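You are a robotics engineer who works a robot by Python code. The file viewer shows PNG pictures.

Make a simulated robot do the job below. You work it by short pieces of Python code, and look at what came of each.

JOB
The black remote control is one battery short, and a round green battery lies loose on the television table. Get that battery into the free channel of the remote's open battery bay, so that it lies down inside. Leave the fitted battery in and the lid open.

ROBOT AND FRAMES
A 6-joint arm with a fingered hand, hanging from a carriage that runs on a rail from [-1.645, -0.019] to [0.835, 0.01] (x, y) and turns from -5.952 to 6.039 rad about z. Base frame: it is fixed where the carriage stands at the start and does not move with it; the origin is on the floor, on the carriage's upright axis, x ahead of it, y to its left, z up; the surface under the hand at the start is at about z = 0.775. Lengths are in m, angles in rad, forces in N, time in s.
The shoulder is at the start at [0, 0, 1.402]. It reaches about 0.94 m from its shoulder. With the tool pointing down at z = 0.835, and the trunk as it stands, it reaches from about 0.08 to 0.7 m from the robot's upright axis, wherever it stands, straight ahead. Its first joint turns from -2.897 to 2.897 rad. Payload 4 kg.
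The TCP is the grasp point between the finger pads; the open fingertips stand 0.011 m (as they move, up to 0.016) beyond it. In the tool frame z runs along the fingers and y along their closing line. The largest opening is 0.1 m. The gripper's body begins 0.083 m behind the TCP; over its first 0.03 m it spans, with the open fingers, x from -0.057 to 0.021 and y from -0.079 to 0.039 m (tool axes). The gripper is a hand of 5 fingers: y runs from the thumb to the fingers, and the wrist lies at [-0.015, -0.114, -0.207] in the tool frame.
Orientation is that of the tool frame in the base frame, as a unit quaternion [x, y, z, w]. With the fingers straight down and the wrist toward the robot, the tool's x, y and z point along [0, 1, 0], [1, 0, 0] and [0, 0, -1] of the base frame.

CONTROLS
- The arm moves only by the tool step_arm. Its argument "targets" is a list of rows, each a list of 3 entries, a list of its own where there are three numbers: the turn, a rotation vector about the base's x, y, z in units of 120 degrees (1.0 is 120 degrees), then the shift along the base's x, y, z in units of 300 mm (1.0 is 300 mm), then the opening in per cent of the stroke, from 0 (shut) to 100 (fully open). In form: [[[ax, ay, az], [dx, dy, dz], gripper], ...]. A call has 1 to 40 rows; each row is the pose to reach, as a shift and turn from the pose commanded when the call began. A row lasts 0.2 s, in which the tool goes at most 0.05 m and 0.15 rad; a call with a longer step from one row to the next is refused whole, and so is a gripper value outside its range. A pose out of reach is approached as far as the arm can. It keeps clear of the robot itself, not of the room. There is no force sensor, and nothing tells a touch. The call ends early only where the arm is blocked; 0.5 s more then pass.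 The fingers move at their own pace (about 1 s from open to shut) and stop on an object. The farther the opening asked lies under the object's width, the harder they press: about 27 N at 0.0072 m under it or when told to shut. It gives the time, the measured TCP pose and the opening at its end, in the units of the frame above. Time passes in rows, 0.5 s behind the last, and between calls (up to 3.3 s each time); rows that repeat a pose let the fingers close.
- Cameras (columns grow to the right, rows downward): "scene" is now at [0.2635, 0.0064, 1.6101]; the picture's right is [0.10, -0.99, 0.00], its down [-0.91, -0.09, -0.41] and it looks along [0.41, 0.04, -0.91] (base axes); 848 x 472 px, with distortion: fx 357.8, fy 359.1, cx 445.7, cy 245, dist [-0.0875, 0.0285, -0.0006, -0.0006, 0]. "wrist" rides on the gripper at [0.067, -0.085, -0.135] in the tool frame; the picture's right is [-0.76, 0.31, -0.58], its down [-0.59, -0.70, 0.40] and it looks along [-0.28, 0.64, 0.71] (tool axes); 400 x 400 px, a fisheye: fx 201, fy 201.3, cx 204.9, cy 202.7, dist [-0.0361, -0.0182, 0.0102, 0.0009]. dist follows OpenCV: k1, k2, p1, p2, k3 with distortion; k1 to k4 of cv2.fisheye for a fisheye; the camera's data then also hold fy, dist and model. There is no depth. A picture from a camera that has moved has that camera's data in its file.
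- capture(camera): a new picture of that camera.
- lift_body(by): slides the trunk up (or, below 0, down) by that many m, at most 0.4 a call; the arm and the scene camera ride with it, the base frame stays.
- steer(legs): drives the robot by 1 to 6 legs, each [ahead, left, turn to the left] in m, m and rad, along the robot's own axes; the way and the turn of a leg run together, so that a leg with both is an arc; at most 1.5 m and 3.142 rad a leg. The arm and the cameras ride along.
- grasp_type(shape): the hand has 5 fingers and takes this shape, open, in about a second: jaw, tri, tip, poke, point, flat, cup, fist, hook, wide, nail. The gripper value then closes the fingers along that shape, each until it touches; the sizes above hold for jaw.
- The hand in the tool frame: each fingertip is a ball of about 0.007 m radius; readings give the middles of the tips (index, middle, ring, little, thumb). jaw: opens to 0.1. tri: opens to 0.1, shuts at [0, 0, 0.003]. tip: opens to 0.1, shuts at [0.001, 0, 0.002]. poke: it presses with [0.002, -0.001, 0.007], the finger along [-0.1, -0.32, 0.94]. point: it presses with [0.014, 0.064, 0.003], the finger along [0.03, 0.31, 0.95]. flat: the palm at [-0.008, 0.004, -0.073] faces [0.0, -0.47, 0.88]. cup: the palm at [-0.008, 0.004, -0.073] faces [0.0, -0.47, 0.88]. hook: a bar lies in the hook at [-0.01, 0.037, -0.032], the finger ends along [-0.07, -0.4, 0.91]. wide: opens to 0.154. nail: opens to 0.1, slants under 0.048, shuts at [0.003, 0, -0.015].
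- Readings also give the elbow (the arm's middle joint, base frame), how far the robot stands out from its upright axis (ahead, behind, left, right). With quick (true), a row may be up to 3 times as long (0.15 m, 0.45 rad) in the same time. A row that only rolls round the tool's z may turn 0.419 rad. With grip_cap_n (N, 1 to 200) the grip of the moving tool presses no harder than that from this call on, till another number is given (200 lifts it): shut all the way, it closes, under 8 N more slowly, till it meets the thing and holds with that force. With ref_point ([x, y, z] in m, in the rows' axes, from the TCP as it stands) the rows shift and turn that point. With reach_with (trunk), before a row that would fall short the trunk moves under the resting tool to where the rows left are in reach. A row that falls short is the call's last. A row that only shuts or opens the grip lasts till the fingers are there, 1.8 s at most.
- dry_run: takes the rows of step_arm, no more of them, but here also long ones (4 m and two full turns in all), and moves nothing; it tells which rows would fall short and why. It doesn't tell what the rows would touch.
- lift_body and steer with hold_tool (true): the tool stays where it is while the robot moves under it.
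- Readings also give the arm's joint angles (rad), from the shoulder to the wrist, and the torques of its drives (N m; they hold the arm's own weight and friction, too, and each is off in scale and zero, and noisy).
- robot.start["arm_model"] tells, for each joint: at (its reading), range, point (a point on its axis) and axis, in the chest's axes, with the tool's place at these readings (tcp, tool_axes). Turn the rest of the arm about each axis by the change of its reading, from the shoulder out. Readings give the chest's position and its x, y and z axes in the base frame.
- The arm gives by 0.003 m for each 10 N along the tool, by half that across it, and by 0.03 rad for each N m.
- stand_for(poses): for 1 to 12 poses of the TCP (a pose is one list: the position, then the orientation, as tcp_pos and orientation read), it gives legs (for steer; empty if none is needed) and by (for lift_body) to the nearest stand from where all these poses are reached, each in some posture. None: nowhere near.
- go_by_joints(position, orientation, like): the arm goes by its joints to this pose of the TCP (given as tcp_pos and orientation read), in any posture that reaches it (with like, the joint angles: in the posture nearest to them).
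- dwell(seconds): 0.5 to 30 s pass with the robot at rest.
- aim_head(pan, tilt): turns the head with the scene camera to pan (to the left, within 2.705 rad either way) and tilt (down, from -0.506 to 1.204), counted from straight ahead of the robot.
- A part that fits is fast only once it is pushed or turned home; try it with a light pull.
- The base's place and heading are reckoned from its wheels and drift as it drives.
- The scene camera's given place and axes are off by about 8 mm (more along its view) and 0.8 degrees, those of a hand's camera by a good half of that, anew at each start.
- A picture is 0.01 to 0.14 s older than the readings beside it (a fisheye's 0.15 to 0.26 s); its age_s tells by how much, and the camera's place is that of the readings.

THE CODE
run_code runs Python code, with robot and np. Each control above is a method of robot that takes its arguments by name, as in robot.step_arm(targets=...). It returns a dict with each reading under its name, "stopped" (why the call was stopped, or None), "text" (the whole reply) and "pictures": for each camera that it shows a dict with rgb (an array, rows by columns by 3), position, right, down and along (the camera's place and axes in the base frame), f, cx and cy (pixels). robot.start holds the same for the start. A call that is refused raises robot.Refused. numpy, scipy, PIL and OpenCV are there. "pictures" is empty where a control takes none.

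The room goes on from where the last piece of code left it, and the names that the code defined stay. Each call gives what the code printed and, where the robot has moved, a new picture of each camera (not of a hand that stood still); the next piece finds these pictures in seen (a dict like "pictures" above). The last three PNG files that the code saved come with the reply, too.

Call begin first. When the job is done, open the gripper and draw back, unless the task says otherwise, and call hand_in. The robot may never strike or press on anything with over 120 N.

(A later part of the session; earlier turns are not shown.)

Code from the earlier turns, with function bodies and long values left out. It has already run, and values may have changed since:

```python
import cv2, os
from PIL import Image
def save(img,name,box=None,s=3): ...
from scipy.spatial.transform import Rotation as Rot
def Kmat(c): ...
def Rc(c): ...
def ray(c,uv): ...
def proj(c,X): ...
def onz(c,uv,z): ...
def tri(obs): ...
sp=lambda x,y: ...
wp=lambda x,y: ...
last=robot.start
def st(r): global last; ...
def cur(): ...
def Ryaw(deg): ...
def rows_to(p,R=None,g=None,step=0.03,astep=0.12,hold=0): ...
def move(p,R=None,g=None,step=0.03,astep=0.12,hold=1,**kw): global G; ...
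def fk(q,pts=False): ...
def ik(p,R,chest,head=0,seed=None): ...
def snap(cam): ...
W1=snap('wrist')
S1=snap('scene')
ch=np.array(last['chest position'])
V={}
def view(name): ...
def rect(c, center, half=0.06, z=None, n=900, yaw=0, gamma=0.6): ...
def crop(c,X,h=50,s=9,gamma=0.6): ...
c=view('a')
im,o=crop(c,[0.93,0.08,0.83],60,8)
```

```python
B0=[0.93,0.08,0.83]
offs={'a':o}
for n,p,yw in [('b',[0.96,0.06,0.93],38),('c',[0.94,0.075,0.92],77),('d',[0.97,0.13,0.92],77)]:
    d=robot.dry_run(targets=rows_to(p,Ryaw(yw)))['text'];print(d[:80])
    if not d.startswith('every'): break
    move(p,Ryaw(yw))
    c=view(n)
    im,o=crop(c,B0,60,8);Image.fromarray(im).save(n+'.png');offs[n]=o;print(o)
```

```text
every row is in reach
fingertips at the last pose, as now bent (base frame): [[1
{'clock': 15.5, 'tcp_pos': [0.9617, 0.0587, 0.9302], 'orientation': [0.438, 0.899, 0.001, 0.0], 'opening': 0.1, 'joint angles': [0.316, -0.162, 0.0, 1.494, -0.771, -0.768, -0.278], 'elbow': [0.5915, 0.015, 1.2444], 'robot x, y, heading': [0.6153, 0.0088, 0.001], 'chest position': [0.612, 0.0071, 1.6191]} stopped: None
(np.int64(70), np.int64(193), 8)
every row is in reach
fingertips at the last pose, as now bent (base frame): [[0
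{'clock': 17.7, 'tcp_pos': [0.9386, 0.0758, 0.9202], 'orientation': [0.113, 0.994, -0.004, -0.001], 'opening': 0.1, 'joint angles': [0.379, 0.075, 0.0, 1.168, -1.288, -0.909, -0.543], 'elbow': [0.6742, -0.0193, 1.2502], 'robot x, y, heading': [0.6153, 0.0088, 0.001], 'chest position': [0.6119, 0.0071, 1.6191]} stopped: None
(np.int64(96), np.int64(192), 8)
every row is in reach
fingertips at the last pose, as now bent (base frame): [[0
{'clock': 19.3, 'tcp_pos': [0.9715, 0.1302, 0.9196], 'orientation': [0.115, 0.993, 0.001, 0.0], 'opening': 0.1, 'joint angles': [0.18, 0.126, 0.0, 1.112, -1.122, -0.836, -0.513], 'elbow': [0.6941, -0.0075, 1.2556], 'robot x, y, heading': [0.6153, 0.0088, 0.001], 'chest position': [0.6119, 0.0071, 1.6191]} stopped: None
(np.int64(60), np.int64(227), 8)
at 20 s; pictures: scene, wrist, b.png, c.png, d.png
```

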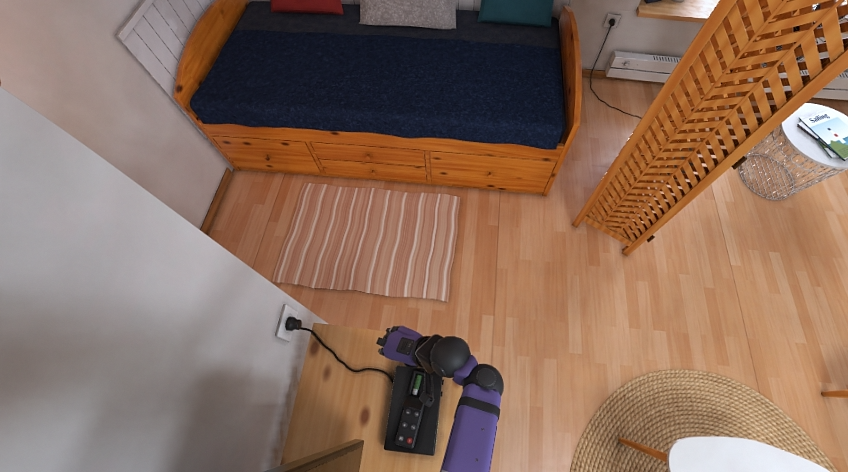

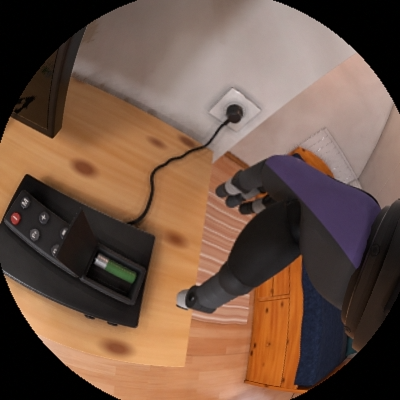

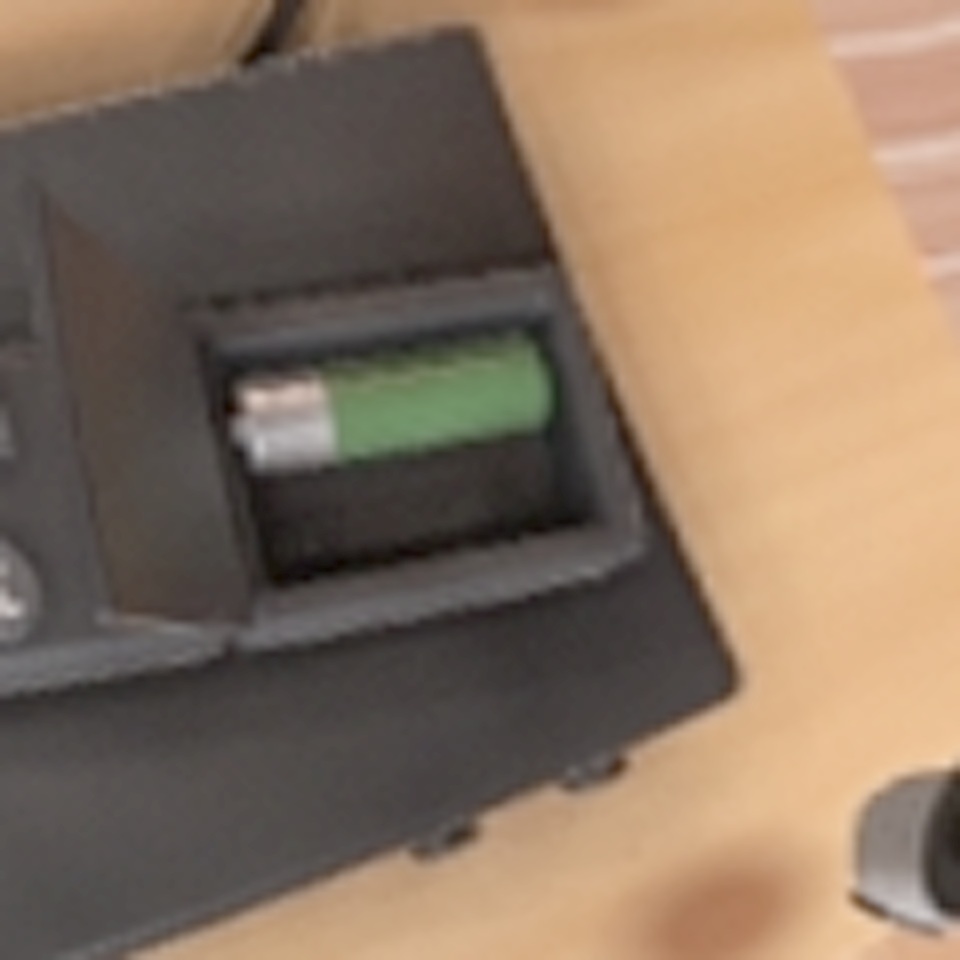

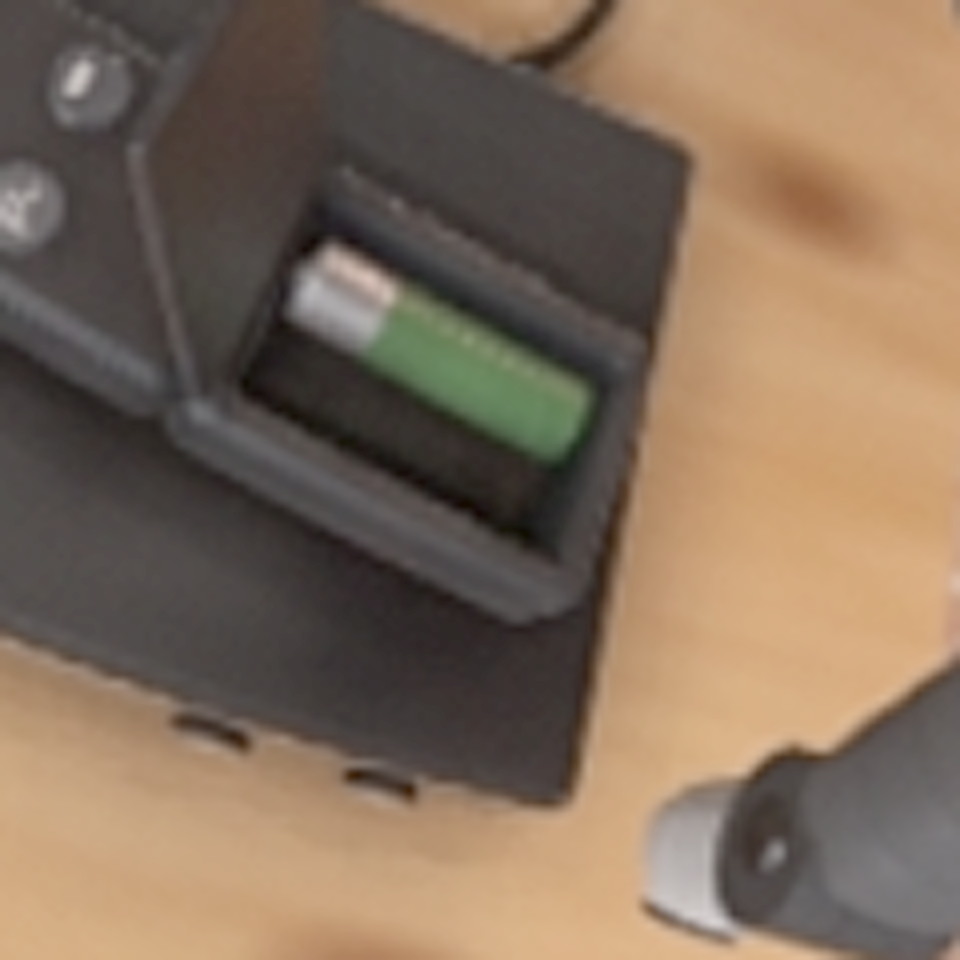

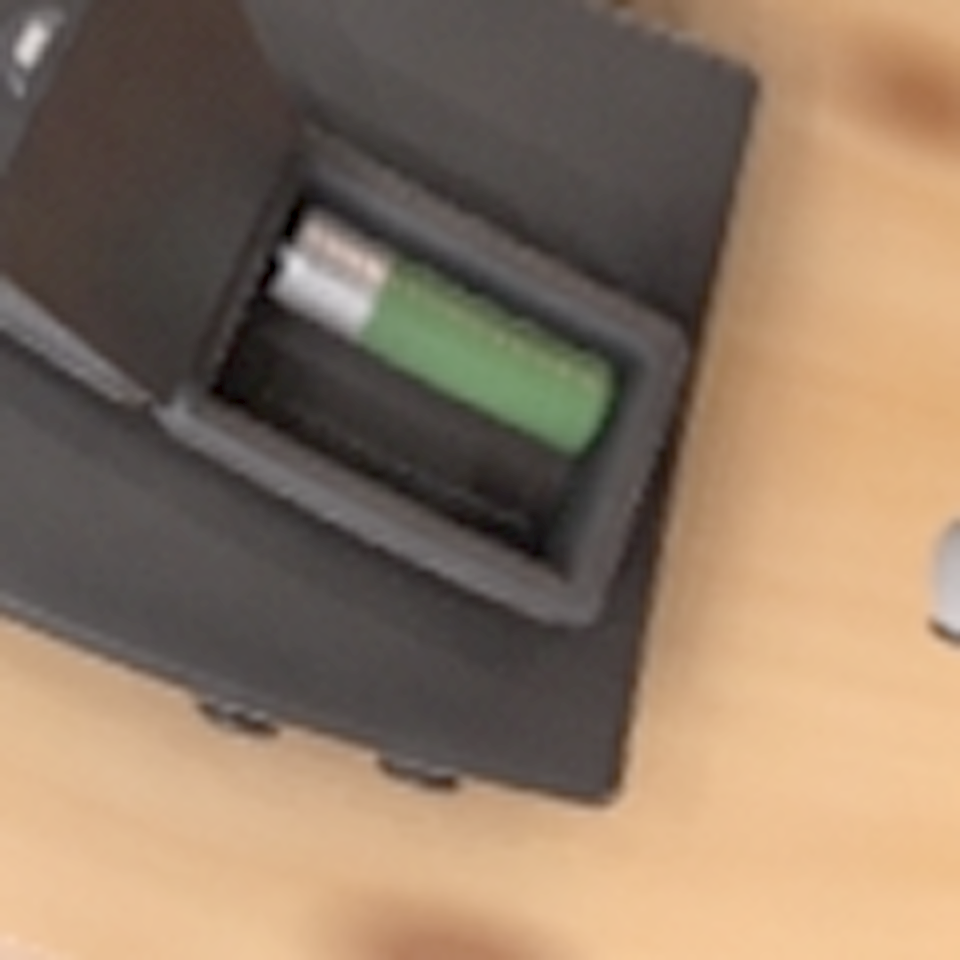

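```python
def px(n,xy):
    u,v,s=offs[n]; return (u+(xy[0]+.5)/s-.5, v+(xy[1]+.5)/s-.5)
F={'boxFL':dict(a=(192,32),b=(477,28),c=(694,155),d=(760,78)),
'boxFR':dict(a=(850,485),b=(742,685),c=(570,803),d=(615,803)),
'inFL':dict(a=(447,298),b=(545,303),c=(622,368),d=(652,350)),
'inFR':dict(a=(648,475),b=(608,522),c=(556,565),d=(568,578)),
'inNR':dict(a=(432,770),b=(268,592),c=(238,385),d=(208,392)),
'inNL':dict(a=(225,598),b=(208,342),d=(308,168)),
'ring':dict(a=(345,561),b=(331,415),c=(382,322),d=(377,298)),
'k1':dict(a=(790,650),b=(595,775),c=(380,785),d=(420,772)),
'k2':dict(a=(722,805),b=(445,840),c=(212,733),d=(240,718))}
for k,f in F.items():
    X,e=tri([(V[n],px(n,xy)) for n,xy in f.items()]);print(k,X,np.round(np.array(e).ravel(),1))
for n,c in V.items():
    p,R=c['tcp'];print(n,R.inv().apply(c['position']-p),(R.inv()*Rot.from_matrix(Rc(c))).as_rotvec())
print(last['text'])
print(open('now.json').read()[:300], os.listdir('pics')[:6])
```

```text
boxFL [0.955  0.1505 0.8318] [-2.6 -0.1  0.1  0.2  1.7  0.1 -1.   2.1]
boxFR [0.9575 0.036  0.829 ] [-2.8  0.1  0.4 -0.2  1.7  0.  -1.   2.3]
inFL [0.9436 0.0998 0.8487] [-3.5 -0.   0.6 -0.   2.   0.  -1.6  2.8]
inFR [0.9389 0.0665 0.8505] [-3.2 -0.2  0.5  0.2  1.9 -0.2 -1.3  2.6]
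inNR [0.8887 0.0737 0.8498] [-3.5  0.5  0.7 -0.6  1.9  0.8 -1.5  2.5]
inNL [0.8931 0.1051 0.8574] [-3.7  0.5  2.6 -0.  -0.8  2. ]
ring [0.9072 0.0943 0.8428] [-3.1 -0.2  0.2  0.   2.   0.  -1.4  2.9]
k1 [0.931  0.0315 0.82  ] [-3.5  0.4  0.4 -0.1  2.3  0.3 -1.1  2.7]
k2 [0.9039 0.031  0.8198] [-3.6  0.4  0.8 -0.1  2.2  0.4 -1.3  2.5]
a [ 0.0656 -0.0852 -0.1343] [-0.6576  0.7943  2.4227]
b [ 0.0665 -0.0856 -0.1353] [-0.6548  0.7944  2.4242]
c [ 0.0655 -0.0874 -0.135 ] [-0.6584  0.7983  2.4245]
d [ 0.0669 -0.0871 -0.1352] [-0.6618  0.7955  2.421 ]
clock: 19.3
tcp_pos: [0.9715, 0.1302, 0.9196]
orientation: [0.115, 0.993, 0.001, 0.0]
opening: 0.1
shape: jaw
fingertips: [[0.0054, 0.0549, 0.0004], [-0.0112, 0.0571, 0.0045], [-0.0275, 0.0569, 0.0003], [-0.0426, 0.0531, -0.0213], [0.0004, -0.058, 0.0034]]
joint angles: [0.18, 0.126, 0.0, 1.112, -1.122, -0.836, -0.513]
joint torques: [-0.21, 9.66, -0.17, 6.8, -0.81, 0.84, 0.16]
elbow: [0.6941, -0.0075, 1.2556]
joints allow a turn about the tool's z of: [4.014, -1.047]
trunk travel left (down, up): [-0.574, 0.026]
robot x, y, heading: [0.6153, 0.0088, 0.001]
stands out: [0.424, 0.094, 0.192, 0.11]
chest position: [0.6119, 0.0071, 1.6191]
chest axes: [[1.0, -0.0003, 0.0], [0.0003, 1.0, 0.0], [0.0, 0.0, 1.0]]
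head pan, tilt: [0.099, 1.15]
{"scene": "pics/033_scene", "wrist": "pics/033_wrist"} ['024_wrist.json', '001_scene.png', '015_scene.json', '020_scene.png', '032_wrist.json', '033_wrist.json']
at 20 s; pictures: none, as the robot has not moved
```

```python
def Rt(yaw,tx=0,ty=0): return Ryaw(yaw)*Rot.from_euler('xy',[tx,ty],degrees=True)
for n,p,R in [('e',[1.02,0.13,0.92],Rt(77)),('f',[1.0,0.07,0.90],Rt(77)),('g',[1.0,0.07,0.93],Rt(60,-20,0)),('h',[0.98,0.02,0.93],Rt(20,-15,15)),('i',[0.98,0.0,0.94],Rt(-25,0,0)),('j',[0.93,0.03,0.96],Rt(10,10,-10)),('k',[0.90,0.07,0.95],Rt(50,0,0))]:
    d=robot.dry_run(targets=rows_to(p,R))['text']
    if not d.startswith('every'): print(n,d);continue
    move(p,R)
    c=view(n)
Image.fromarray(np.vstack([np.hstack([V[n]['rgb'] if n in V else np.zeros((400,400,3),np.uint8) for n in row]) for row in ('abcd','efgh','ijkk')])).save('all.png')
```

```text
{'clock': 20.8, 'tcp_pos': [1.0188, 0.1296, 0.9208], 'orientation': [0.114, 0.993, 0.002, 0.002], 'opening': 0.1, 'joint angles': [0.155, 0.274, 0.0, 0.908, -1.052, -0.803, -0.578], 'elbow': [0.745, -0.0149, 1.2713], 'robot x, y, heading': [0.6153, 0.0088, 0.001], 'chest position': [0.6119, 0.0071, 1.6191]} stopped: None
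{'clock': 22.4, 'tcp_pos': [0.9996, 0.0698, 0.9002], 'orientation': [0.111, 0.994, -0.002, -0.001], 'opening': 0.1, 'joint angles': [0.316, 0.276, 0.0, 0.82, -1.087, -0.831, -0.738], 'elbow': [0.7427, -0.0351, 1.2742], 'robot x, y, heading': [0.6153, 0.0088, 0.001], 'chest position': [0.6118, 0.0071, 1.6191]} stopped: None
{'clock': 24.1, 'tcp_pos': [1.0014, 0.0703, 0.9297], 'orientation': [0.254, 0.951, 0.17, 0.048], 'opening': 0.1, 'joint angles': [0.534, 0.187, 0.0, 0.833, -1.251, -0.483, -0.639], 'elbow': [0.7057, -0.0444, 1.2589], 'robot x, y, heading': [0.6153, 0.0088, 0.001], 'chest position': [0.6119, 0.0071, 1.6191]} stopped: None
{'clock': 26.5, 'tcp_pos': [0.9809, 0.02, 0.931], 'orientation': [0.579, 0.794, 0.182, -0.034], 'opening': 0.1, 'joint angles': [0.658, -0.117, 0.0, 1.265, -0.983, -0.438, -0.101], 'elbow': [0.6085, 0.0097, 1.2469], 'robot x, y, heading': [0.6153, 0.0088, 0.001], 'chest position': [0.612, 0.0071, 1.6191]} stopped: None
{'clock': 28.9, 'tcp_pos': [0.9763, 0.0002, 0.9398], 'orientation': [0.842, 0.539, 0.0, -0.002], 'opening': 0.1, 'joint angles': [-0.264, -0.227, 0.0, 1.59, 0.555, -0.761, 0.187], 'elbow': [0.5671, -0.007, 1.2487], 'robot x, y, heading': [0.6153, 0.0088, 0.001], 'chest position': [0.6118, 0.0071, 1.6191]} stopped: None
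{'clock': 31.1, 'tcp_pos': [0.9321, 0.0307, 0.958], 'orientation': [0.644, 0.755, -0.123, 0.012], 'opening': 0.1, 'joint angles': [-0.255, -0.305, 0.0, 1.772, 0.349, -0.972, -0.298], 'elbow': [0.5406, -0.0135, 1.2542], 'robot x, y, heading': [0.6153, 0.0088, 0.001], 'chest position': [0.6119, 0.0071, 1.6191]} stopped: None
{'clock': 33.6, 'tcp_pos': [0.8993, 0.0697, 0.9509], 'orientation': [0.342, 0.94, 0.0, 0.003], 'opening': 0.1, 'joint angles': [0.463, -0.251, 0.0, 1.628, -1.103, -0.853, -0.297], 'elbow': [0.5595, 0.0303, 1.2501], 'robot x, y, heading': [0.6153, 0.0088, 0.001], 'chest position': [0.6119, 0.0071, 1.6191]} stopped: None
at 34 s; pictures: scene, wrist, all.png
```

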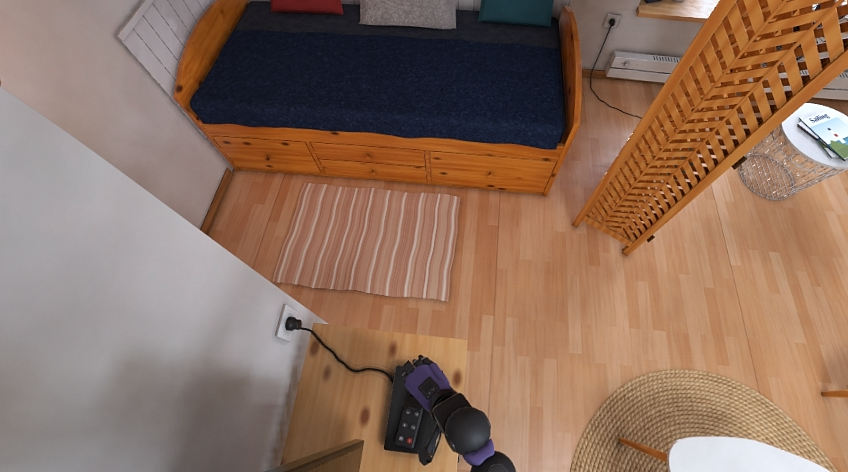

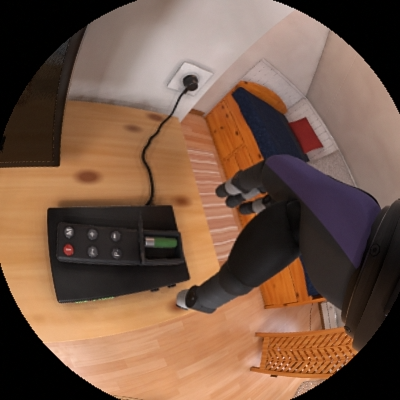

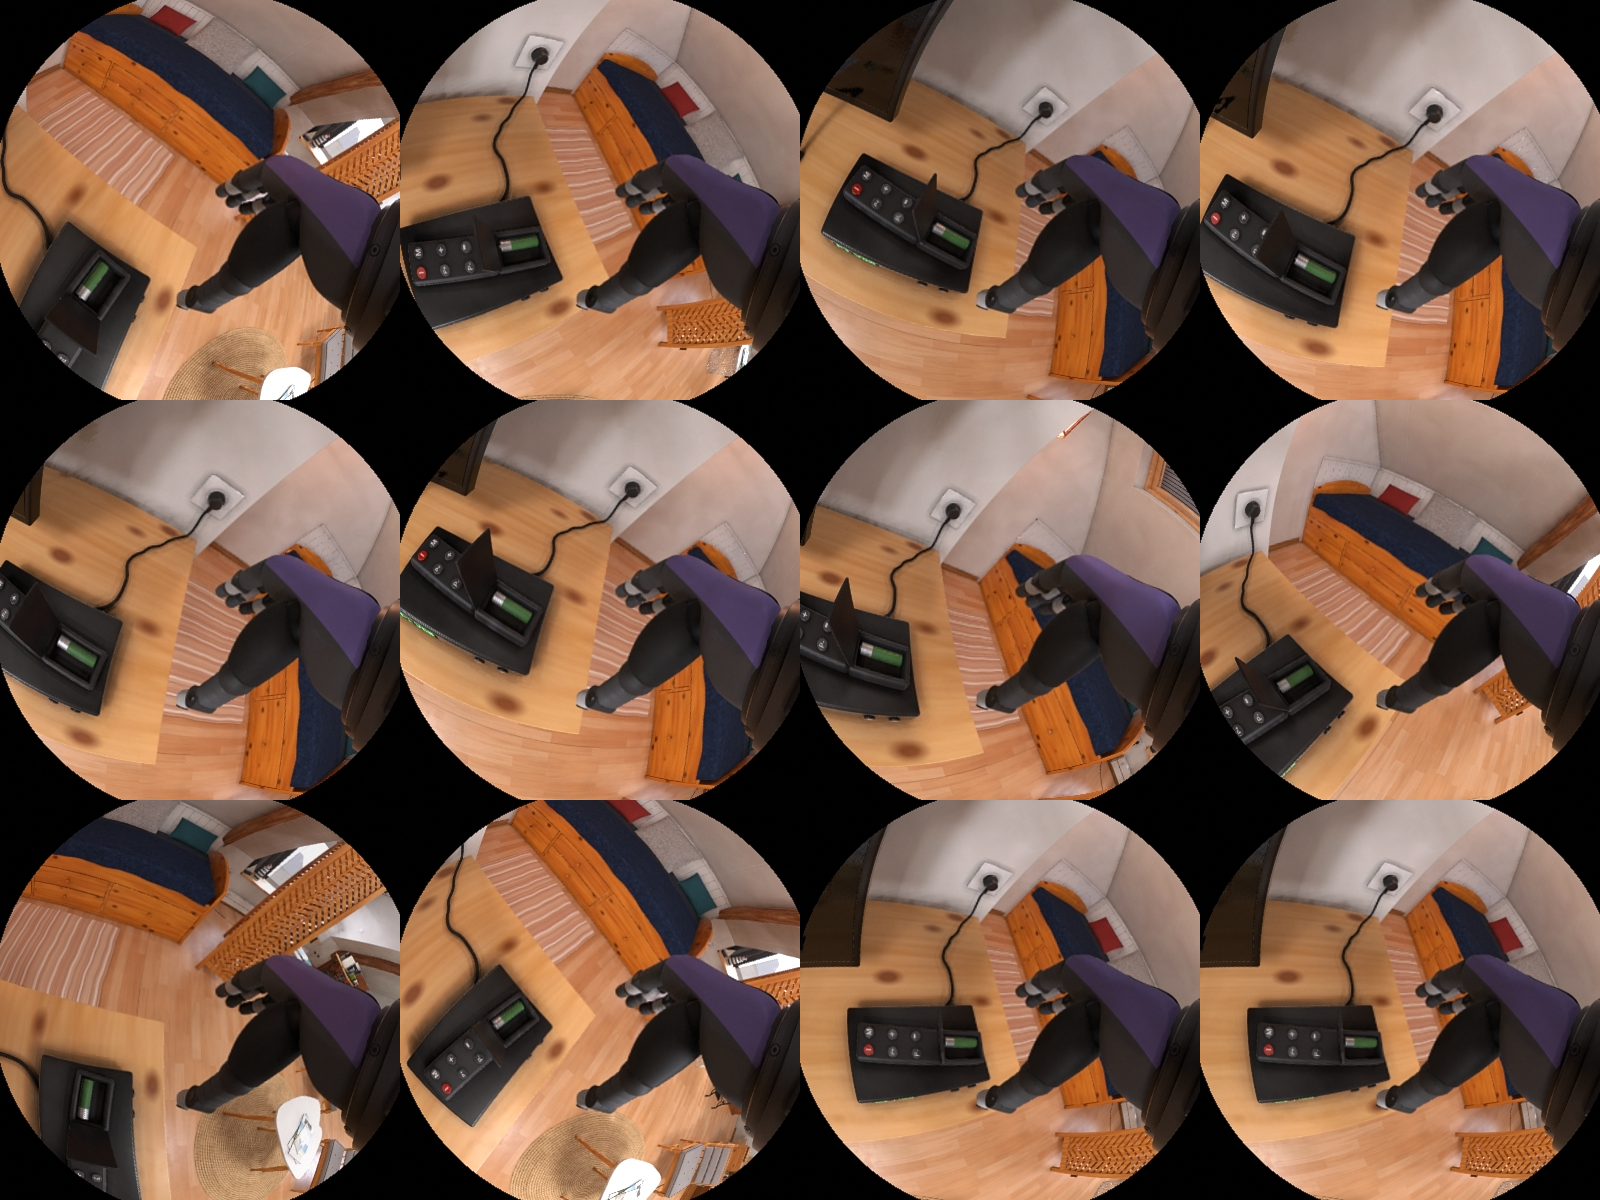

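```python
import itertools, time
from scipy.sparse import lil_matrix
mask=np.zeros((400,400),np.uint8);cv2.circle(mask,(205,203),205,255,-1)
cv2.fillPoly(mask,[np.array([(208,185),(265,148),(310,152),(400,185),(400,370),(335,345),(300,275),(215,322),(168,312),(172,285),(222,250),(235,220),(210,205)])],0)
sift=cv2.SIFT_create(contrastThreshold=0.015)
def feats(c):
    g=cv2.cvtColor(c['rgb'],cv2.COLOR_RGB2GRAY);g=(255*(g/255.)**0.7).astype(np.uint8)
    g=cv2.resize(g,None,fx=2,fy=2,interpolation=cv2.INTER_CUBIC)
    k,d=sift.detectAndCompute(g,cv2.resize(mask,None,fx=2,fy=2))
    uv=np.array([p.pt for p in k]);uv=(uv-0.25+.5)/2-.5
    d=np.sqrt(d/d.sum(1,keepdims=True))
    return uv,d.astype(np.float32)
def rays(c,uv):
    q=cv2.fisheye.undistortPoints(uv.reshape(-1,1,2).astype(float),Kmat(c),np.array(c['dist']))[:,0]
    d=np.c_[q,np.ones(len(q))]@Rc(c).T;return d/np.linalg.norm(d,axis=1,keepdims=True)
def tracks(V,names):
    FT={n:feats(V[n]) for n in names}
    par={}
    def find(x):
        while par.setdefault(x,x)!=x: x=par[x]
        return x
    bf=cv2.BFMatcher()
    for a,b in itertools.combinations(names,2):
        m=bf.knnMatch(FT[a][1],FT[b][1],k=2);ra=rays(V[a],FT[a][0]);rb=rays(V[b],FT[b][0])
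        t=V[b]['position']-V[a]['position'];t/=np.linalg.norm(t)
        for x,y in m:
            if x.distance<0.75*y.distance:
                u,w=ra[x.queryIdx],rb[x.trainIdx];nn=np.cross(t,u);nn/=np.linalg.norm(nn)
                if abs(nn@w)<0.04 and -0.03<(u-w)@t<0.8:
                    par[find((a,x.queryIdx))]=find((b,x.trainIdx))
    gr={}
    for x in list(par): gr.setdefault(find(x),[]).append(x)
    out=[]
    for g in gr.values():
        if len(g)>=3 and len(set(n for n,_ in g))==len(g): out.append({n:FT[n][0][i] for n,i in g})
    return out
names=list(V)
TR=tracks(V,names);print(len(TR))
TR=[{n:np.array(px(n,xy)) for n,xy in f.items()} for f in F.values()]+TR
def camproj(p,c):
    r=np.hypot(p[:,0],p[:,1]); th=np.arctan2(r,p[:,2]); k=c['dist']
    td=th*(1+k[0]*th**2+k[1]*th**4+k[2]*th**6+k[3]*th**8)
    return np.c_[c['cx']+c['f']*td*p[:,0]/r, c['cy']+c['fy']*td*p[:,1]/r]
def corrected(c,he,dv=np.zeros(6)):
    c=dict(c);R=Rc(c)
    pos=c['position']+R@he[:3]+dv[:3];R2=Rot.from_rotvec(dv[3:]).as_matrix()@R@Rot.from_rotvec(he[3:]).as_matrix()
    c['position']=pos;c['right'],c['down'],c['along']=R2.T;return c
def BA(V,names,TR,he0=np.zeros(6),hes=(0.006,0.01),nfev=60):
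    X0=[];T2=[]
    for t in TR:
        cs={n:corrected(V[n],he0) for n in t}
        X,e=tri([(cs[n],uv) for n,uv in t.items()])
        if np.abs(e).max()>10:
            n=list(t)[0];X=cs[n]['position']+2.5*ray(cs[n],t[n])
            if max(np.abs(proj(cs[m],X)[0]-t[m]).max() for m in t)>10: continue
        X0.append(X);T2.append(t)
    vi=np.array([names.index(n) for t in T2 for n in t]);pi=np.array([i for i,t in enumerate(T2) for n in t]);uv=np.array([u for t in T2 for u in t.values()])
    nv=len(names);Rs=np.array([Rc(V[n]) for n in names]);Ps=np.array([V[n]['position'] for n in names]);c0=V[names[0]]
    def res(x):
        he=x[:6];dv=x[6:6+6*nv].reshape(nv,6);X=x[6+6*nv:].reshape(-1,3)
        pos=Ps+Rs@he[:3]+dv[:,:3];R=Rot.from_rotvec(dv[:,3:]).as_matrix()@Rs@Rot.from_rotvec(he[3:]).as_matrix()
        p=np.einsum('nji,nj->ni',R[vi],X[pi]-pos[vi])
        e=(camproj(p,c0)-uv)/0.35
        nr=np.linalg.norm(e,axis=1,keepdims=True)+1e-9
        e=e*np.sqrt(4*np.log1p(nr**2/4))/nr
        return np.r_[e.ravel(),(he-he0)/np.repeat(hes,3),(dv/np.repeat([0.0009,0.003],3)).ravel()]
    x=np.r_[he0,np.zeros(6*nv),np.ravel(X0)]
    N=len(uv);S=lil_matrix((2*N+6+6*nv,len(x)),dtype=int)
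    for k in range(N):
        S[2*k:2*k+2,:6]=1;S[2*k:2*k+2,6+6*vi[k]:12+6*vi[k]]=1;S[2*k:2*k+2,6+6*nv+3*pi[k]:9+6*nv+3*pi[k]]=1
    for k in range(6+6*nv):S[2*N+k,k]=1
    from scipy.optimize._numdiff import approx_derivative, group_columns
    from scipy.sparse.linalg import spsolve
    from scipy.sparse import diags
    S=S.tocsr();grp=group_columns(S);lam=1e-3;r=res(x)
    for it in range(nfev):
        J=approx_derivative(res,x,method='2-point',sparsity=(S,grp));H=(J.T@J).tocsc();g=J.T@r
        for _ in range(8):
            dx=-spsolve((H+diags(lam*H.diagonal()+1e-6)).tocsc(),g);r2=res(x+dx)
            if r2@r2<r@r: x=x+dx;r=r2;lam/=5;break
            lam*=5
    print('tracks',len(T2),'median px',np.median(np.abs(r[:2*N]))*0.35)
    return x[:6],x[6:6+6*nv].reshape(nv,6),x[6+6*nv:].reshape(-1,3),T2
t0=time.time();HE,DV,XX,T2=BA(V,names,TR);print(time.time()-t0)
print(HE);print(DV)
for k,X in zip(F,XX):print(k,X)
near=XX[(XX[:,2]>0.7)&(XX[:,0]<1.15)&(XX[:,2]<0.9)];print(near[np.argsort(near[:,2])])
```

```text
509
tracks 500 median px 0.1354563965297681
3.4734385013580322
[-0.0059  0.0009 -0.0052 -0.0076  0.0032  0.0011]
[[ 0.0006  0.0005 -0.0001  0.0003  0.0014 -0.0002]
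 [ 0.0002 -0.0002 -0.0001 -0.0015  0.0003 -0.0014]
 [-0.0002 -0.0002 -0.      0.0004  0.0007 -0.0004]
 [-0.0005  0.0001 -0.0003  0.0016  0.0003  0.0002]
 [ 0.0004  0.0002 -0.0003 -0.0001  0.0008  0.0004]
 [ 0.0001 -0.0002  0.0007 -0.0005 -0.0008  0.0008]
 [-0.     -0.0003  0.0007 -0.0005 -0.0013 -0.0014]
 [ 0.0001 -0.0003  0.0004  0.0008 -0.0001 -0.0002]
 [-0.0005  0.0005  0.0003  0.0006  0.0004  0.0003]
 [-0.0004 -0.0002 -0.0007  0.0007 -0.0003  0.0026]
 [ 0.0003  0.     -0.0004 -0.0002 -0.0006 -0.0018]]
boxFL [0.9565 0.1571 0.8099]
boxFR [0.9579 0.0318 0.8086]
inFL [0.9436 0.1017 0.8287]
inFR [0.9381 0.0653 0.8315]
inNR [0.8833 0.0735 0.8311]
inNL [0.8881 0.1084 0.8318]
ring [0.9036 0.0959 0.8234]
k1 [0.929  0.0272 0.7989]
k2 [0.8995 0.0269 0.799 ]
[[ 1.0924  0.0288  0.7405]
 [ 0.9438  0.487   0.7473]
 [ 1.0713  0.0845  0.7547]
 [ 1.0542  0.0151  0.7661]
 [ 1.0543  0.0841  0.7666]
 [ 1.0615 -0.0234  0.7686]
 [ 1.0527 -0.0035  0.7687]
 [ 1.0047  0.4142  0.7695]
 [ 1.0548 -0.0292  0.7704]
 [ 1.024   0.4156  0.7715]
 [ 0.9437  0.4188  0.772 ]
 [ 0.9435  0.3214  0.7724]
 [ 0.886   0.059   0.7732]
 [ 0.9348  0.2018  0.7736]
 [ 0.9425  0.2892  0.7741]
 [ 1.0039  0.181   0.7755]
 [ 1.004   0.1809  0.7755]
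 [ 0.8188  0.227   0.7755]
 [ 0.8188  0.227   0.7755]
 [ 1.0044  0.3891  0.7757]
 [ 0.9911  0.3678  0.7757]
 [ 0.8054  0.4354  0.7757]
 [ 0.9157  0.3539  0.7768]
 [ 0.9948  0.3975  0.7768]
 [ 1.023   0.4246  0.7768]
 [ 0.8169  0.2556  0.7773]
 [ 1.0552  0.1524  0.7777]
 [ 0.7971  0.0907  0.778 ]
 [ 0.859   0.418   0.7784]
 [ 0.9644  0.42    0.7785]
 [ 0.965   0.2002  0.7785]
 [ 0.9519  0.322   0.7786]
 [ 1.0343  0.4208  0.7787]
 [ 0.9715  0.4024  0.7794]
 [ 0.8599  0.4289  0.7808]
 [ 0.9833  0.3822  0.781 ]
 [ 0.9272  0.1693  0.7821]
 [ 0.9203  0.0137  0.7834]
 [ 0.8493  0.4765  0.7835]
 [ 1.0819  0.452   0.7853]
 [ 0.9461  0.0155  0.7867]
 [ 0.9898  0.1378  0.7868]
 [ 1.0465  0.3995  0.7868]
 [ 0.9056  0.0311  0.7869]
 [ 1.1103  0.4683  0.7872]
 [ 1.0144  0.4196  0.7874]
 [ 0.9341  0.0582  0.7895]
 [ 0.9536  0.3196  0.7906]
 [ 0.7924  0.2702  0.7908]
 [ 0.9535  0.0382  0.791 ]
 [ 1.0986  0.4693  0.7922]
 [ 0.9214  0.166   0.7923]
 [ 0.9244  0.1713  0.7931]
 [ 0.9714  0.1551  0.7939]
 [ 0.9542  0.1596  0.796 ]
 [ 0.9379  0.1398  0.7967]
 [ 0.929   0.0272  0.7989]
 [ 0.8995  0.0269  0.799 ]
 [ 0.9209  0.1718  0.7994]
 [ 0.9308  0.1663  0.7996]
 [ 0.9307  0.1609  0.804 ]
 [ 0.9503  0.1639  0.804 ]
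 [ 1.0249  0.4333  0.806 ]
 [ 0.7663  0.4381  0.8062]
 [ 0.8624  0.032   0.8063]
 [ 0.9077  0.0308  0.8064]
 [ 0.8977  0.0331  0.8064]
 [ 0.9579  0.0318  0.8086]
 [ 0.91    0.1592  0.8089]
 [ 0.9564  0.0849  0.809 ]
 [ 0.9565  0.1571  0.8099]
 [ 0.8757  0.1582  0.8119]
 [ 0.8869  0.0946  0.822 ]
 [ 0.9396  0.0833  0.8231]
 [ 0.9036  0.0959  0.8234]
 [ 0.8749  0.0761  0.8237]
 [ 0.9426  0.074   0.8239]
 [ 0.8885  0.1014  0.8242]
 [ 0.8872  0.0952  0.8242]
 [ 0.933   0.0672  0.8248]
 [ 0.9297  0.0748  0.8249]
 [ 0.9305  0.0908  0.8249]
 [ 0.9014  0.1     0.8254]
 [ 0.891   0.081   0.8257]
 [ 1.0638  0.4486  0.8257]
 [ 0.9443  0.0979  0.8257]
 [ 0.8936  0.0978  0.8259]
 [ 0.9045  0.0963  0.8262]
 [ 0.8802  0.0685  0.8262]
 [ 0.9389  0.0762  0.8266]
 [ 0.9037  0.0927  0.8266]
 [ 0.8962  0.0954  0.8268]
 [ 0.8719  0.0784  0.8269]
 [ 0.8987  0.1046  0.8271]
 [ 0.888   0.1039  0.8274]
 [ 0.843   0.3651  0.8276]
 [ 0.94    0.1055  0.828 ]
 [ 0.9404  0.098   0.8283]
 [ 0.7679  0.0841  0.8284]
 [ 0.9436  0.1017  0.8287]
 [ 0.8794  0.072   0.8287]
 [ 0.7988  0.0836  0.829 ]
 [ 0.8234  0.122   0.829 ]
 [ 0.8145  0.1181  0.8291]
 [ 0.7897  0.0847  0.8296]
 [ 0.8834  0.0675  0.8296]
 [ 0.8824  0.0703  0.8299]
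 [ 0.8467  0.0961  0.8301]
 [ 1.0575  0.4317  0.8303]
 [ 0.8912  0.1091  0.8304]
 [ 0.7863  0.0949  0.8306]
 [ 0.8833  0.0735  0.8311]
 [ 0.7891  0.1154  0.8313]
 [ 0.9381  0.0653  0.8315]
 [ 0.8881  0.1084  0.8318]
 [ 0.9441  0.1105  0.832 ]
 [ 0.7744  0.0866  0.832 ]
 [ 0.7749  0.0866  0.8325]
 [ 0.8419  0.0859  0.8328]
 [ 0.8213  0.1146  0.833 ]
 [ 0.8381  0.0785  0.8331]
 [ 0.8446  0.0878  0.8337]
 [ 0.7863  0.1133  0.8341]
 [ 0.7819  0.1107  0.8342]
 [ 0.7826  0.1152  0.8342]
 [ 0.8115  0.1092  0.8342]
 [ 0.7827  0.1152  0.8344]
 [ 0.7871  0.1213  0.8344]
 [ 0.8071  0.4663  0.8345]
 [ 0.8427  0.0831  0.8345]
 [ 0.8109  0.0868  0.8345]
 [ 0.8115  0.0888  0.8347]
 [ 0.8122  0.0913  0.8347]
 [ 0.8776  0.0701  0.8347]
 [ 0.8122  0.0913  0.8347]
 [ 0.7763  0.1161  0.8348]
 [ 0.8071  0.091   0.8348]
 [ 0.7802  0.1154  0.8349]
 [ 0.7829  0.1151  0.8349]
 [ 0.8111  0.0865  0.8351]
 [ 0.8441  0.0816  0.8352]
 [ 0.7805  0.1128  0.8352]
 [ 0.844   0.0815  0.8353]
 [ 0.7818  0.0929  0.8353]
 [ 0.7818  0.0929  0.8353]
 [ 0.7814  0.1177  0.8353]
 [ 0.7806  0.1151  0.8355]
 [ 0.8472  0.1064  0.836 ]
 [ 0.809   0.1152  0.8362]
 [ 0.8186  0.1175  0.8363]
 [ 0.9346  0.0624  0.837 ]
 [ 0.9122  0.035   0.8371]
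 [ 0.7632  0.2095  0.8384]
 [ 0.8522  0.0691  0.8393]
 [ 1.0275  0.437   0.845 ]
 [ 1.0143  0.4376  0.8452]
 [ 0.9896  0.4468  0.8456]
 [ 1.0387  0.4399  0.8502]
 [ 0.9274  0.4531  0.8509]
 [ 1.0161  0.4414  0.8535]
 [ 0.7581  0.2043  0.8554]
 [ 1.0212  0.4344  0.8578]
 [ 1.0212  0.4344  0.8578]
 [ 1.0005  0.4538  0.8598]
 [ 0.8727  0.1279  0.8603]
 [ 1.0291  0.4182  0.8605]
 [ 1.0132  0.437   0.8646]
 [ 1.0102  0.4819  0.8768]
 [ 1.002   0.4356  0.8775]
 [ 0.9999  0.4347  0.8803]
 [ 1.0496  0.4468  0.8833]
 [ 1.0199  0.4379  0.8868]
 [ 1.0669  0.4579  0.8869]
 [ 1.0194  0.4363  0.8873]
 [ 1.0136  0.4209  0.8949]
 [ 1.0215  0.4311  0.898 ]
 [ 1.0213  0.4294  0.8982]]
at 34 s; pictures: none, as the robot has not moved
```

```python
VC={n:corrected(V[n],HE,DV[i]) for i,n in enumerate(names)}
def grid(im,half,stepmm=5):
    im=im.copy();n=im.shape[0]
    for k in np.arange(-int(half*1000//stepmm),int(half*1000//stepmm)+1):
        q=int(round((n-1)/2+k*stepmm/1000/half*(n-1)/2))
        col=(255,0,0) if k==0 else (0,255,255)
        for t in range(0,n,12): cv2.line(im,(q,t),(q,t+1),col,1);cv2.line(im,(t,q),(t+1,q),col,1)
    return im
BC=np.array([0.9133,0.0872,0.831]);BY=-8.5
ims=[grid(rect(VC[n],BC,0.04,n=480,yaw=BY,gamma=0.5),0.04) for n in 'adefij']
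Image.fromarray(np.vstack([np.hstack(ims[:3]),np.hstack(ims[3:])])).save('top.png')
av=np.mean([rect(VC[n],BC,0.04,n=960,yaw=BY,gamma=0.5) for n in 'abdefgij'],0).astype(np.uint8)
Image.fromarray(grid(av,0.04)).save('avg.png')
def tipsworld(r=None):
    r=r or last;return np.array(r['tcp_pos'])+Rot.from_quat(r['orientation']).apply(np.array(r['fingertips']))
c=corrected(V['k'],HE)
im=cv2.resize(c['rgb'],None,fx=6,fy=6,interpolation=cv2.INTER_CUBIC);im=(255*(im/255.)**0.6).astype(np.uint8)
for cc,col in((c,(255,0,0)),(V['k'],(0,0,255))):
  for X in tipsworld():
    u=(proj(cc,X)[0]+.5)*6-.5;rr=0.007/np.linalg.norm(X-cc['position'])*201*6
    cv2.circle(im,tuple(np.round(u).astype(int)),int(rr),col,1)
Image.fromarray(im[1000:2000,900:1900]).save('tips.png')
```

```text
at 34 s; pictures: top.png, avg.png, tips.png
```

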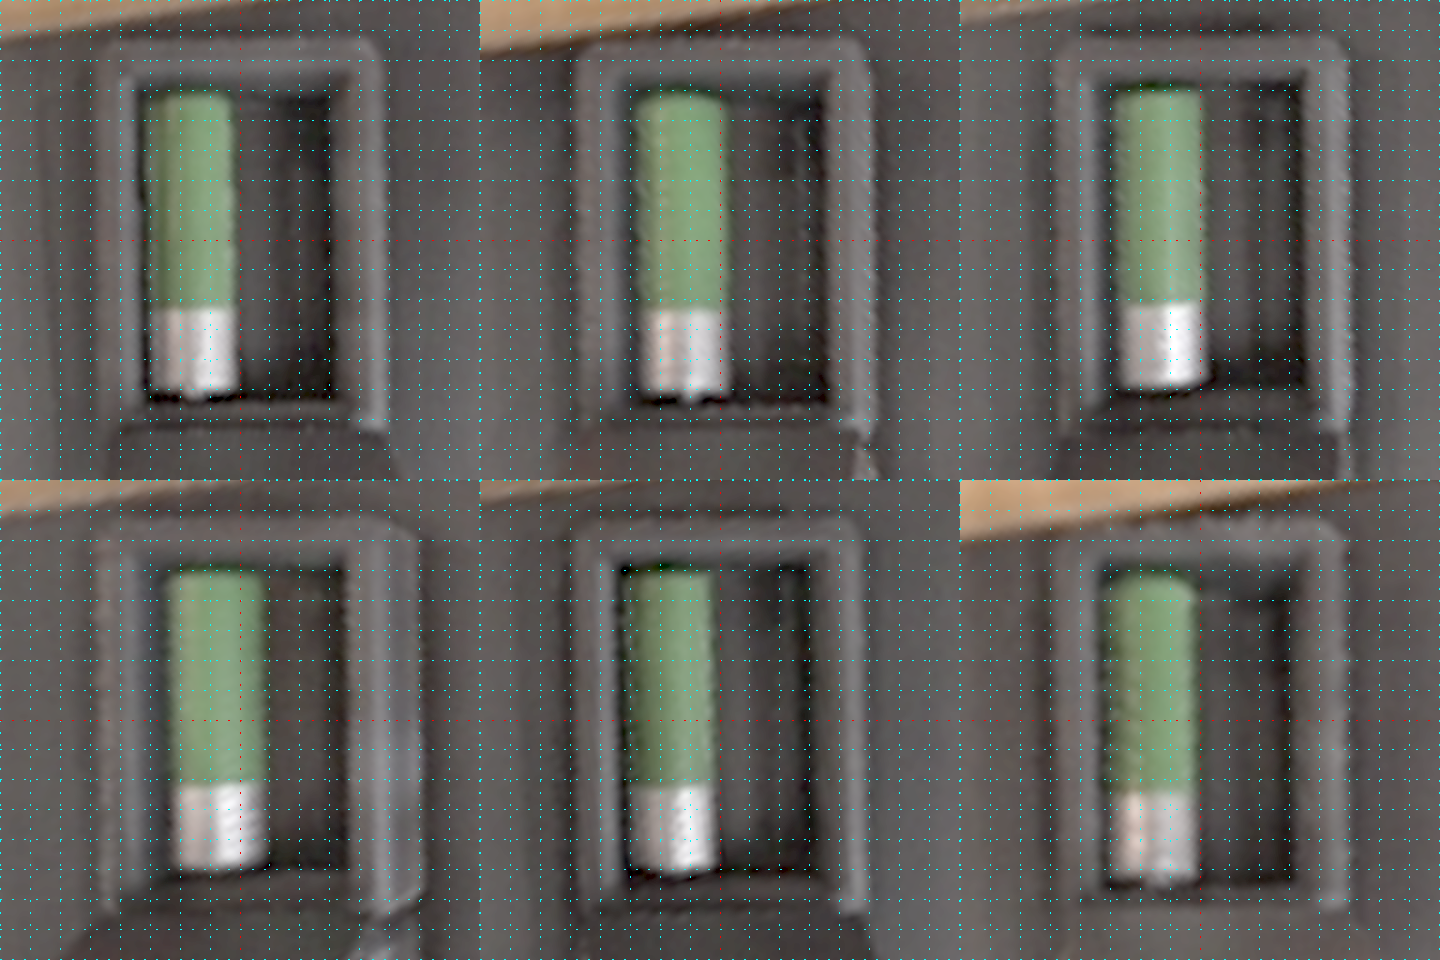

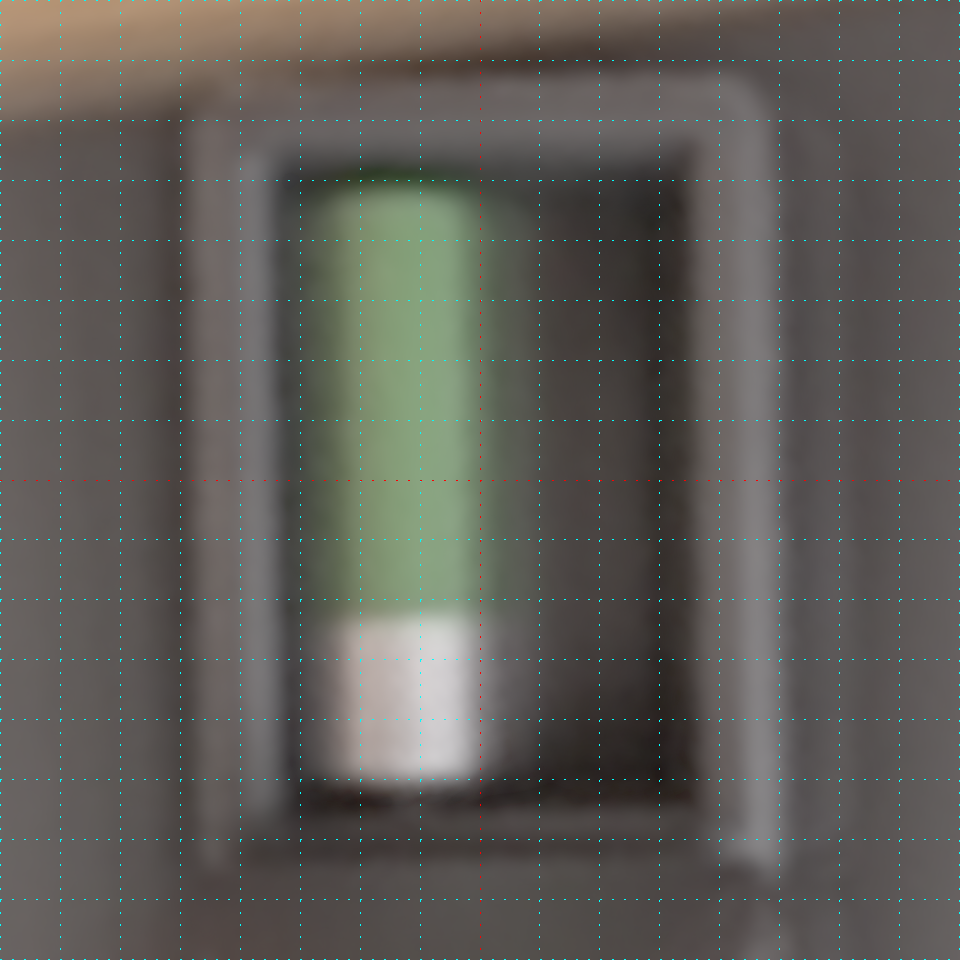

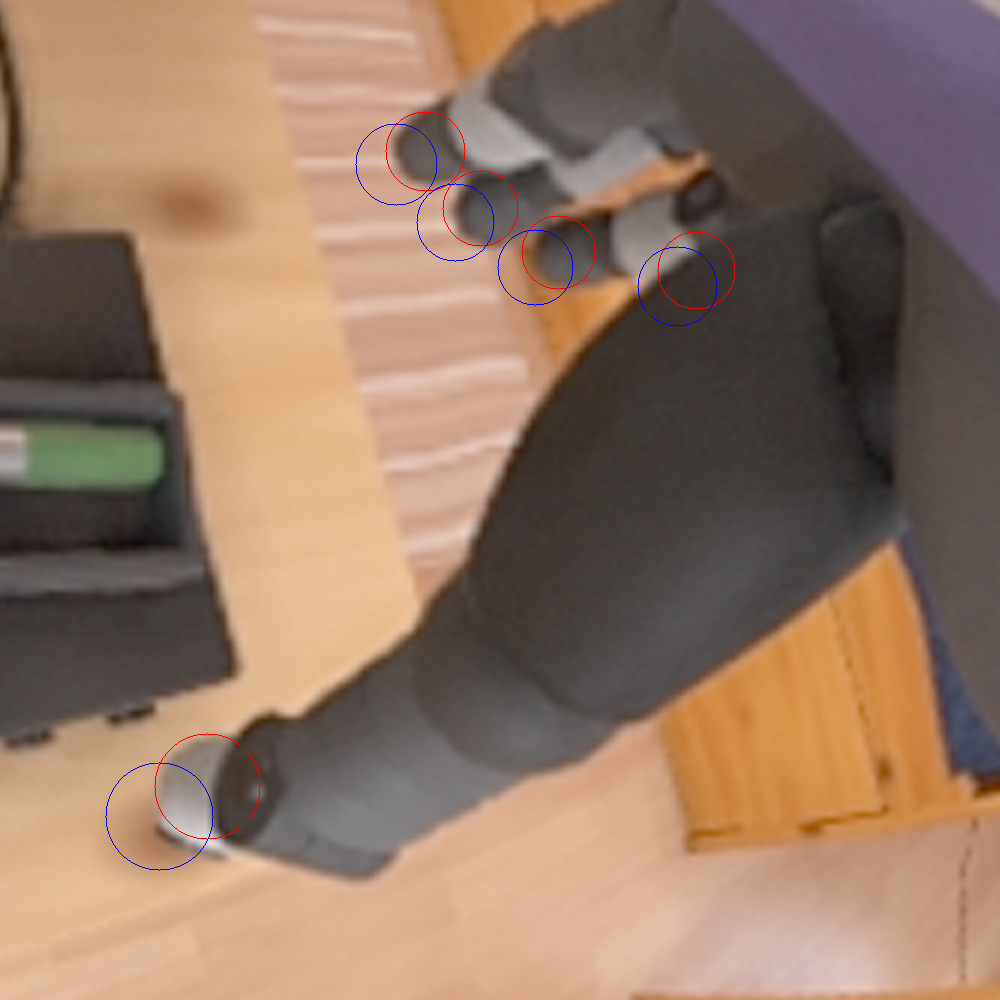

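```python
r=st(robot.grasp_type(shape='tri'));print(r['fingertips'])
for g in (40,30,22,14,8):
    p,R=cur();r=robot.step_arm(targets=[[[0,0,0],[0,0,0],g]]);G=g;last=r;print(g,r['opening'],r['fingertips'])
    if g==14: cT=snap('wrist')
r=robot.step_arm(targets=[[[0,0,0],[0,0,0],34]]);G=34;last=r
im=cv2.resize(cT['rgb'],None,fx=5,fy=5,interpolation=cv2.INTER_CUBIC);im=(255*(im/255.)**0.6).astype(np.uint8)
Image.fromarray(im[700:1700,700:1700]).save('tips.png')
for cz in (1.57,1.6,1.62):
  for dx in (0.15,0.2,0.25,0.3,0.35):
    o=[]
    for z in (0.785,0.83,0.88):
        q,e=ik([dx,-0.01,z-cz],Ryaw(104),np.zeros(3),seed=[0.4,0,0,1.0,-1.2,-0.9,-0.9]);o.append((np.round(q[[3,4]],2).tolist(),round(float(e),3)))
    print(cz,dx,o)
```

```text
{'clock': 35.0, 'tcp_pos': [0.8993, 0.0697, 0.9509], 'orientation': [0.343, 0.939, 0.0, 0.003], 'opening': 0.0998, 'joint angles': [0.463, -0.251, 0.0, 1.628, -1.103, -0.853, -0.295], 'elbow': [0.5595, 0.0303, 1.2501], 'robot x, y, heading': [0.6153, 0.0088, 0.001], 'chest position': [0.6119, 0.0071, 1.6191]} stopped: None
[[0.0076, 0.0544, -0.0006], [-0.0091, 0.0566, 0.0042], [-0.0247, -0.0147, -0.0359], [-0.0348, -0.014, -0.0424], [0.0004, -0.058, 0.0034]]
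40 0.0406 [[0.0077, 0.0269, 0.0041], [-0.0098, 0.0257, 0.003], [-0.0228, -0.0159, -0.0413], [-0.0327, -0.0155, -0.0495], [-0.0004, -0.0274, 0.0031]]
30 0.0259 [[0.0072, 0.0207, 0.0036], [-0.0085, 0.0214, 0.0045], [-0.0241, -0.0177, -0.0407], [-0.0339, -0.0159, -0.0497], [-0.0002, -0.0191, 0.0018]]
22 0.0195 [[0.0082, 0.0178, 0.0043], [-0.0093, 0.0162, 0.0042], [-0.0241, -0.0177, -0.0407], [-0.0339, -0.0159, -0.0497], [-0.0001, -0.0175, 0.0028]]
14 0.0134 [[0.0088, 0.013, 0.0035], [-0.0096, 0.0131, 0.004], [-0.0241, -0.0177, -0.0407], [-0.0339, -0.0159, -0.0497], [0.0003, -0.0123, 0.0023]]
8 0.0072 [[0.0088, 0.011, 0.0031], [-0.0089, 0.0101, 0.0028], [-0.0226, -0.0171, -0.0402], [-0.0339, -0.0159, -0.0497], [-0.0002, -0.0075, 0.0021]]
1.57 0.15 [([0.91, -1.22], 0.0), ([1.01, -1.47], 0.02), ([1.17, -1.47], 0.067)]
1.57 0.2 [([0.77, -1.16], 0.0), ([0.9, -1.47], 0.01), ([0.94, -1.47], 0.057)]
1.57 0.25 [([0.56, -1.05], 0.0), ([0.79, -1.42], 0.0), ([0.75, -1.47], 0.041)]
1.57 0.3 [([0.08, -0.8], 0.001), ([0.59, -1.25], 0.0), ([0.66, -1.47], 0.02)]
1.57 0.35 [([0.09, -0.79], 0.024), ([0.2, -0.97], 0.0), ([0.58, -1.42], 0.0)]
1.6 0.15 [([0.78, -0.96], 0.0), ([0.95, -1.37], 0.0), ([1.05, -1.47], 0.039)]
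1.6 0.2 [([0.58, -0.92], 0.0), ([0.83, -1.29], 0.0), ([0.91, -1.47], 0.029)]
1.6 0.25 [([0.11, -0.73], 0.001), ([0.66, -1.17], 0.0), ([0.8, -1.47], 0.013)]
1.6 0.3 [([0.11, -0.74], 0.02), ([0.37, -0.99], 0.0), ([0.68, -1.41], 0.0)]
1.6 0.35 [([0.11, -0.73], 0.042), ([0.07, -0.82], 0.015), ([0.41, -1.18], 0.0)]
1.62 0.15 [([0.64, -0.81], 0.0), ([0.89, -1.17], 0.0), ([1.01, -1.47], 0.02)]
1.62 0.2 [([0.34, -0.75], 0.0), ([0.74, -1.12], 0.0), ([0.9, -1.47], 0.01)]
1.62 0.25 [([0.12, -0.69], 0.014), ([0.53, -1.01], 0.0), ([0.79, -1.42], 0.0)]
1.62 0.3 [([0.12, -0.7], 0.034), ([0.08, -0.79], 0.005), ([0.59, -1.25], 0.0)]
1.62 0.35 [([0.13, -0.7], 0.055), ([0.09, -0.78], 0.027), ([0.2, -0.97], 0.0)]
at 42 s; pictures: scene, wrist, tips.png
```

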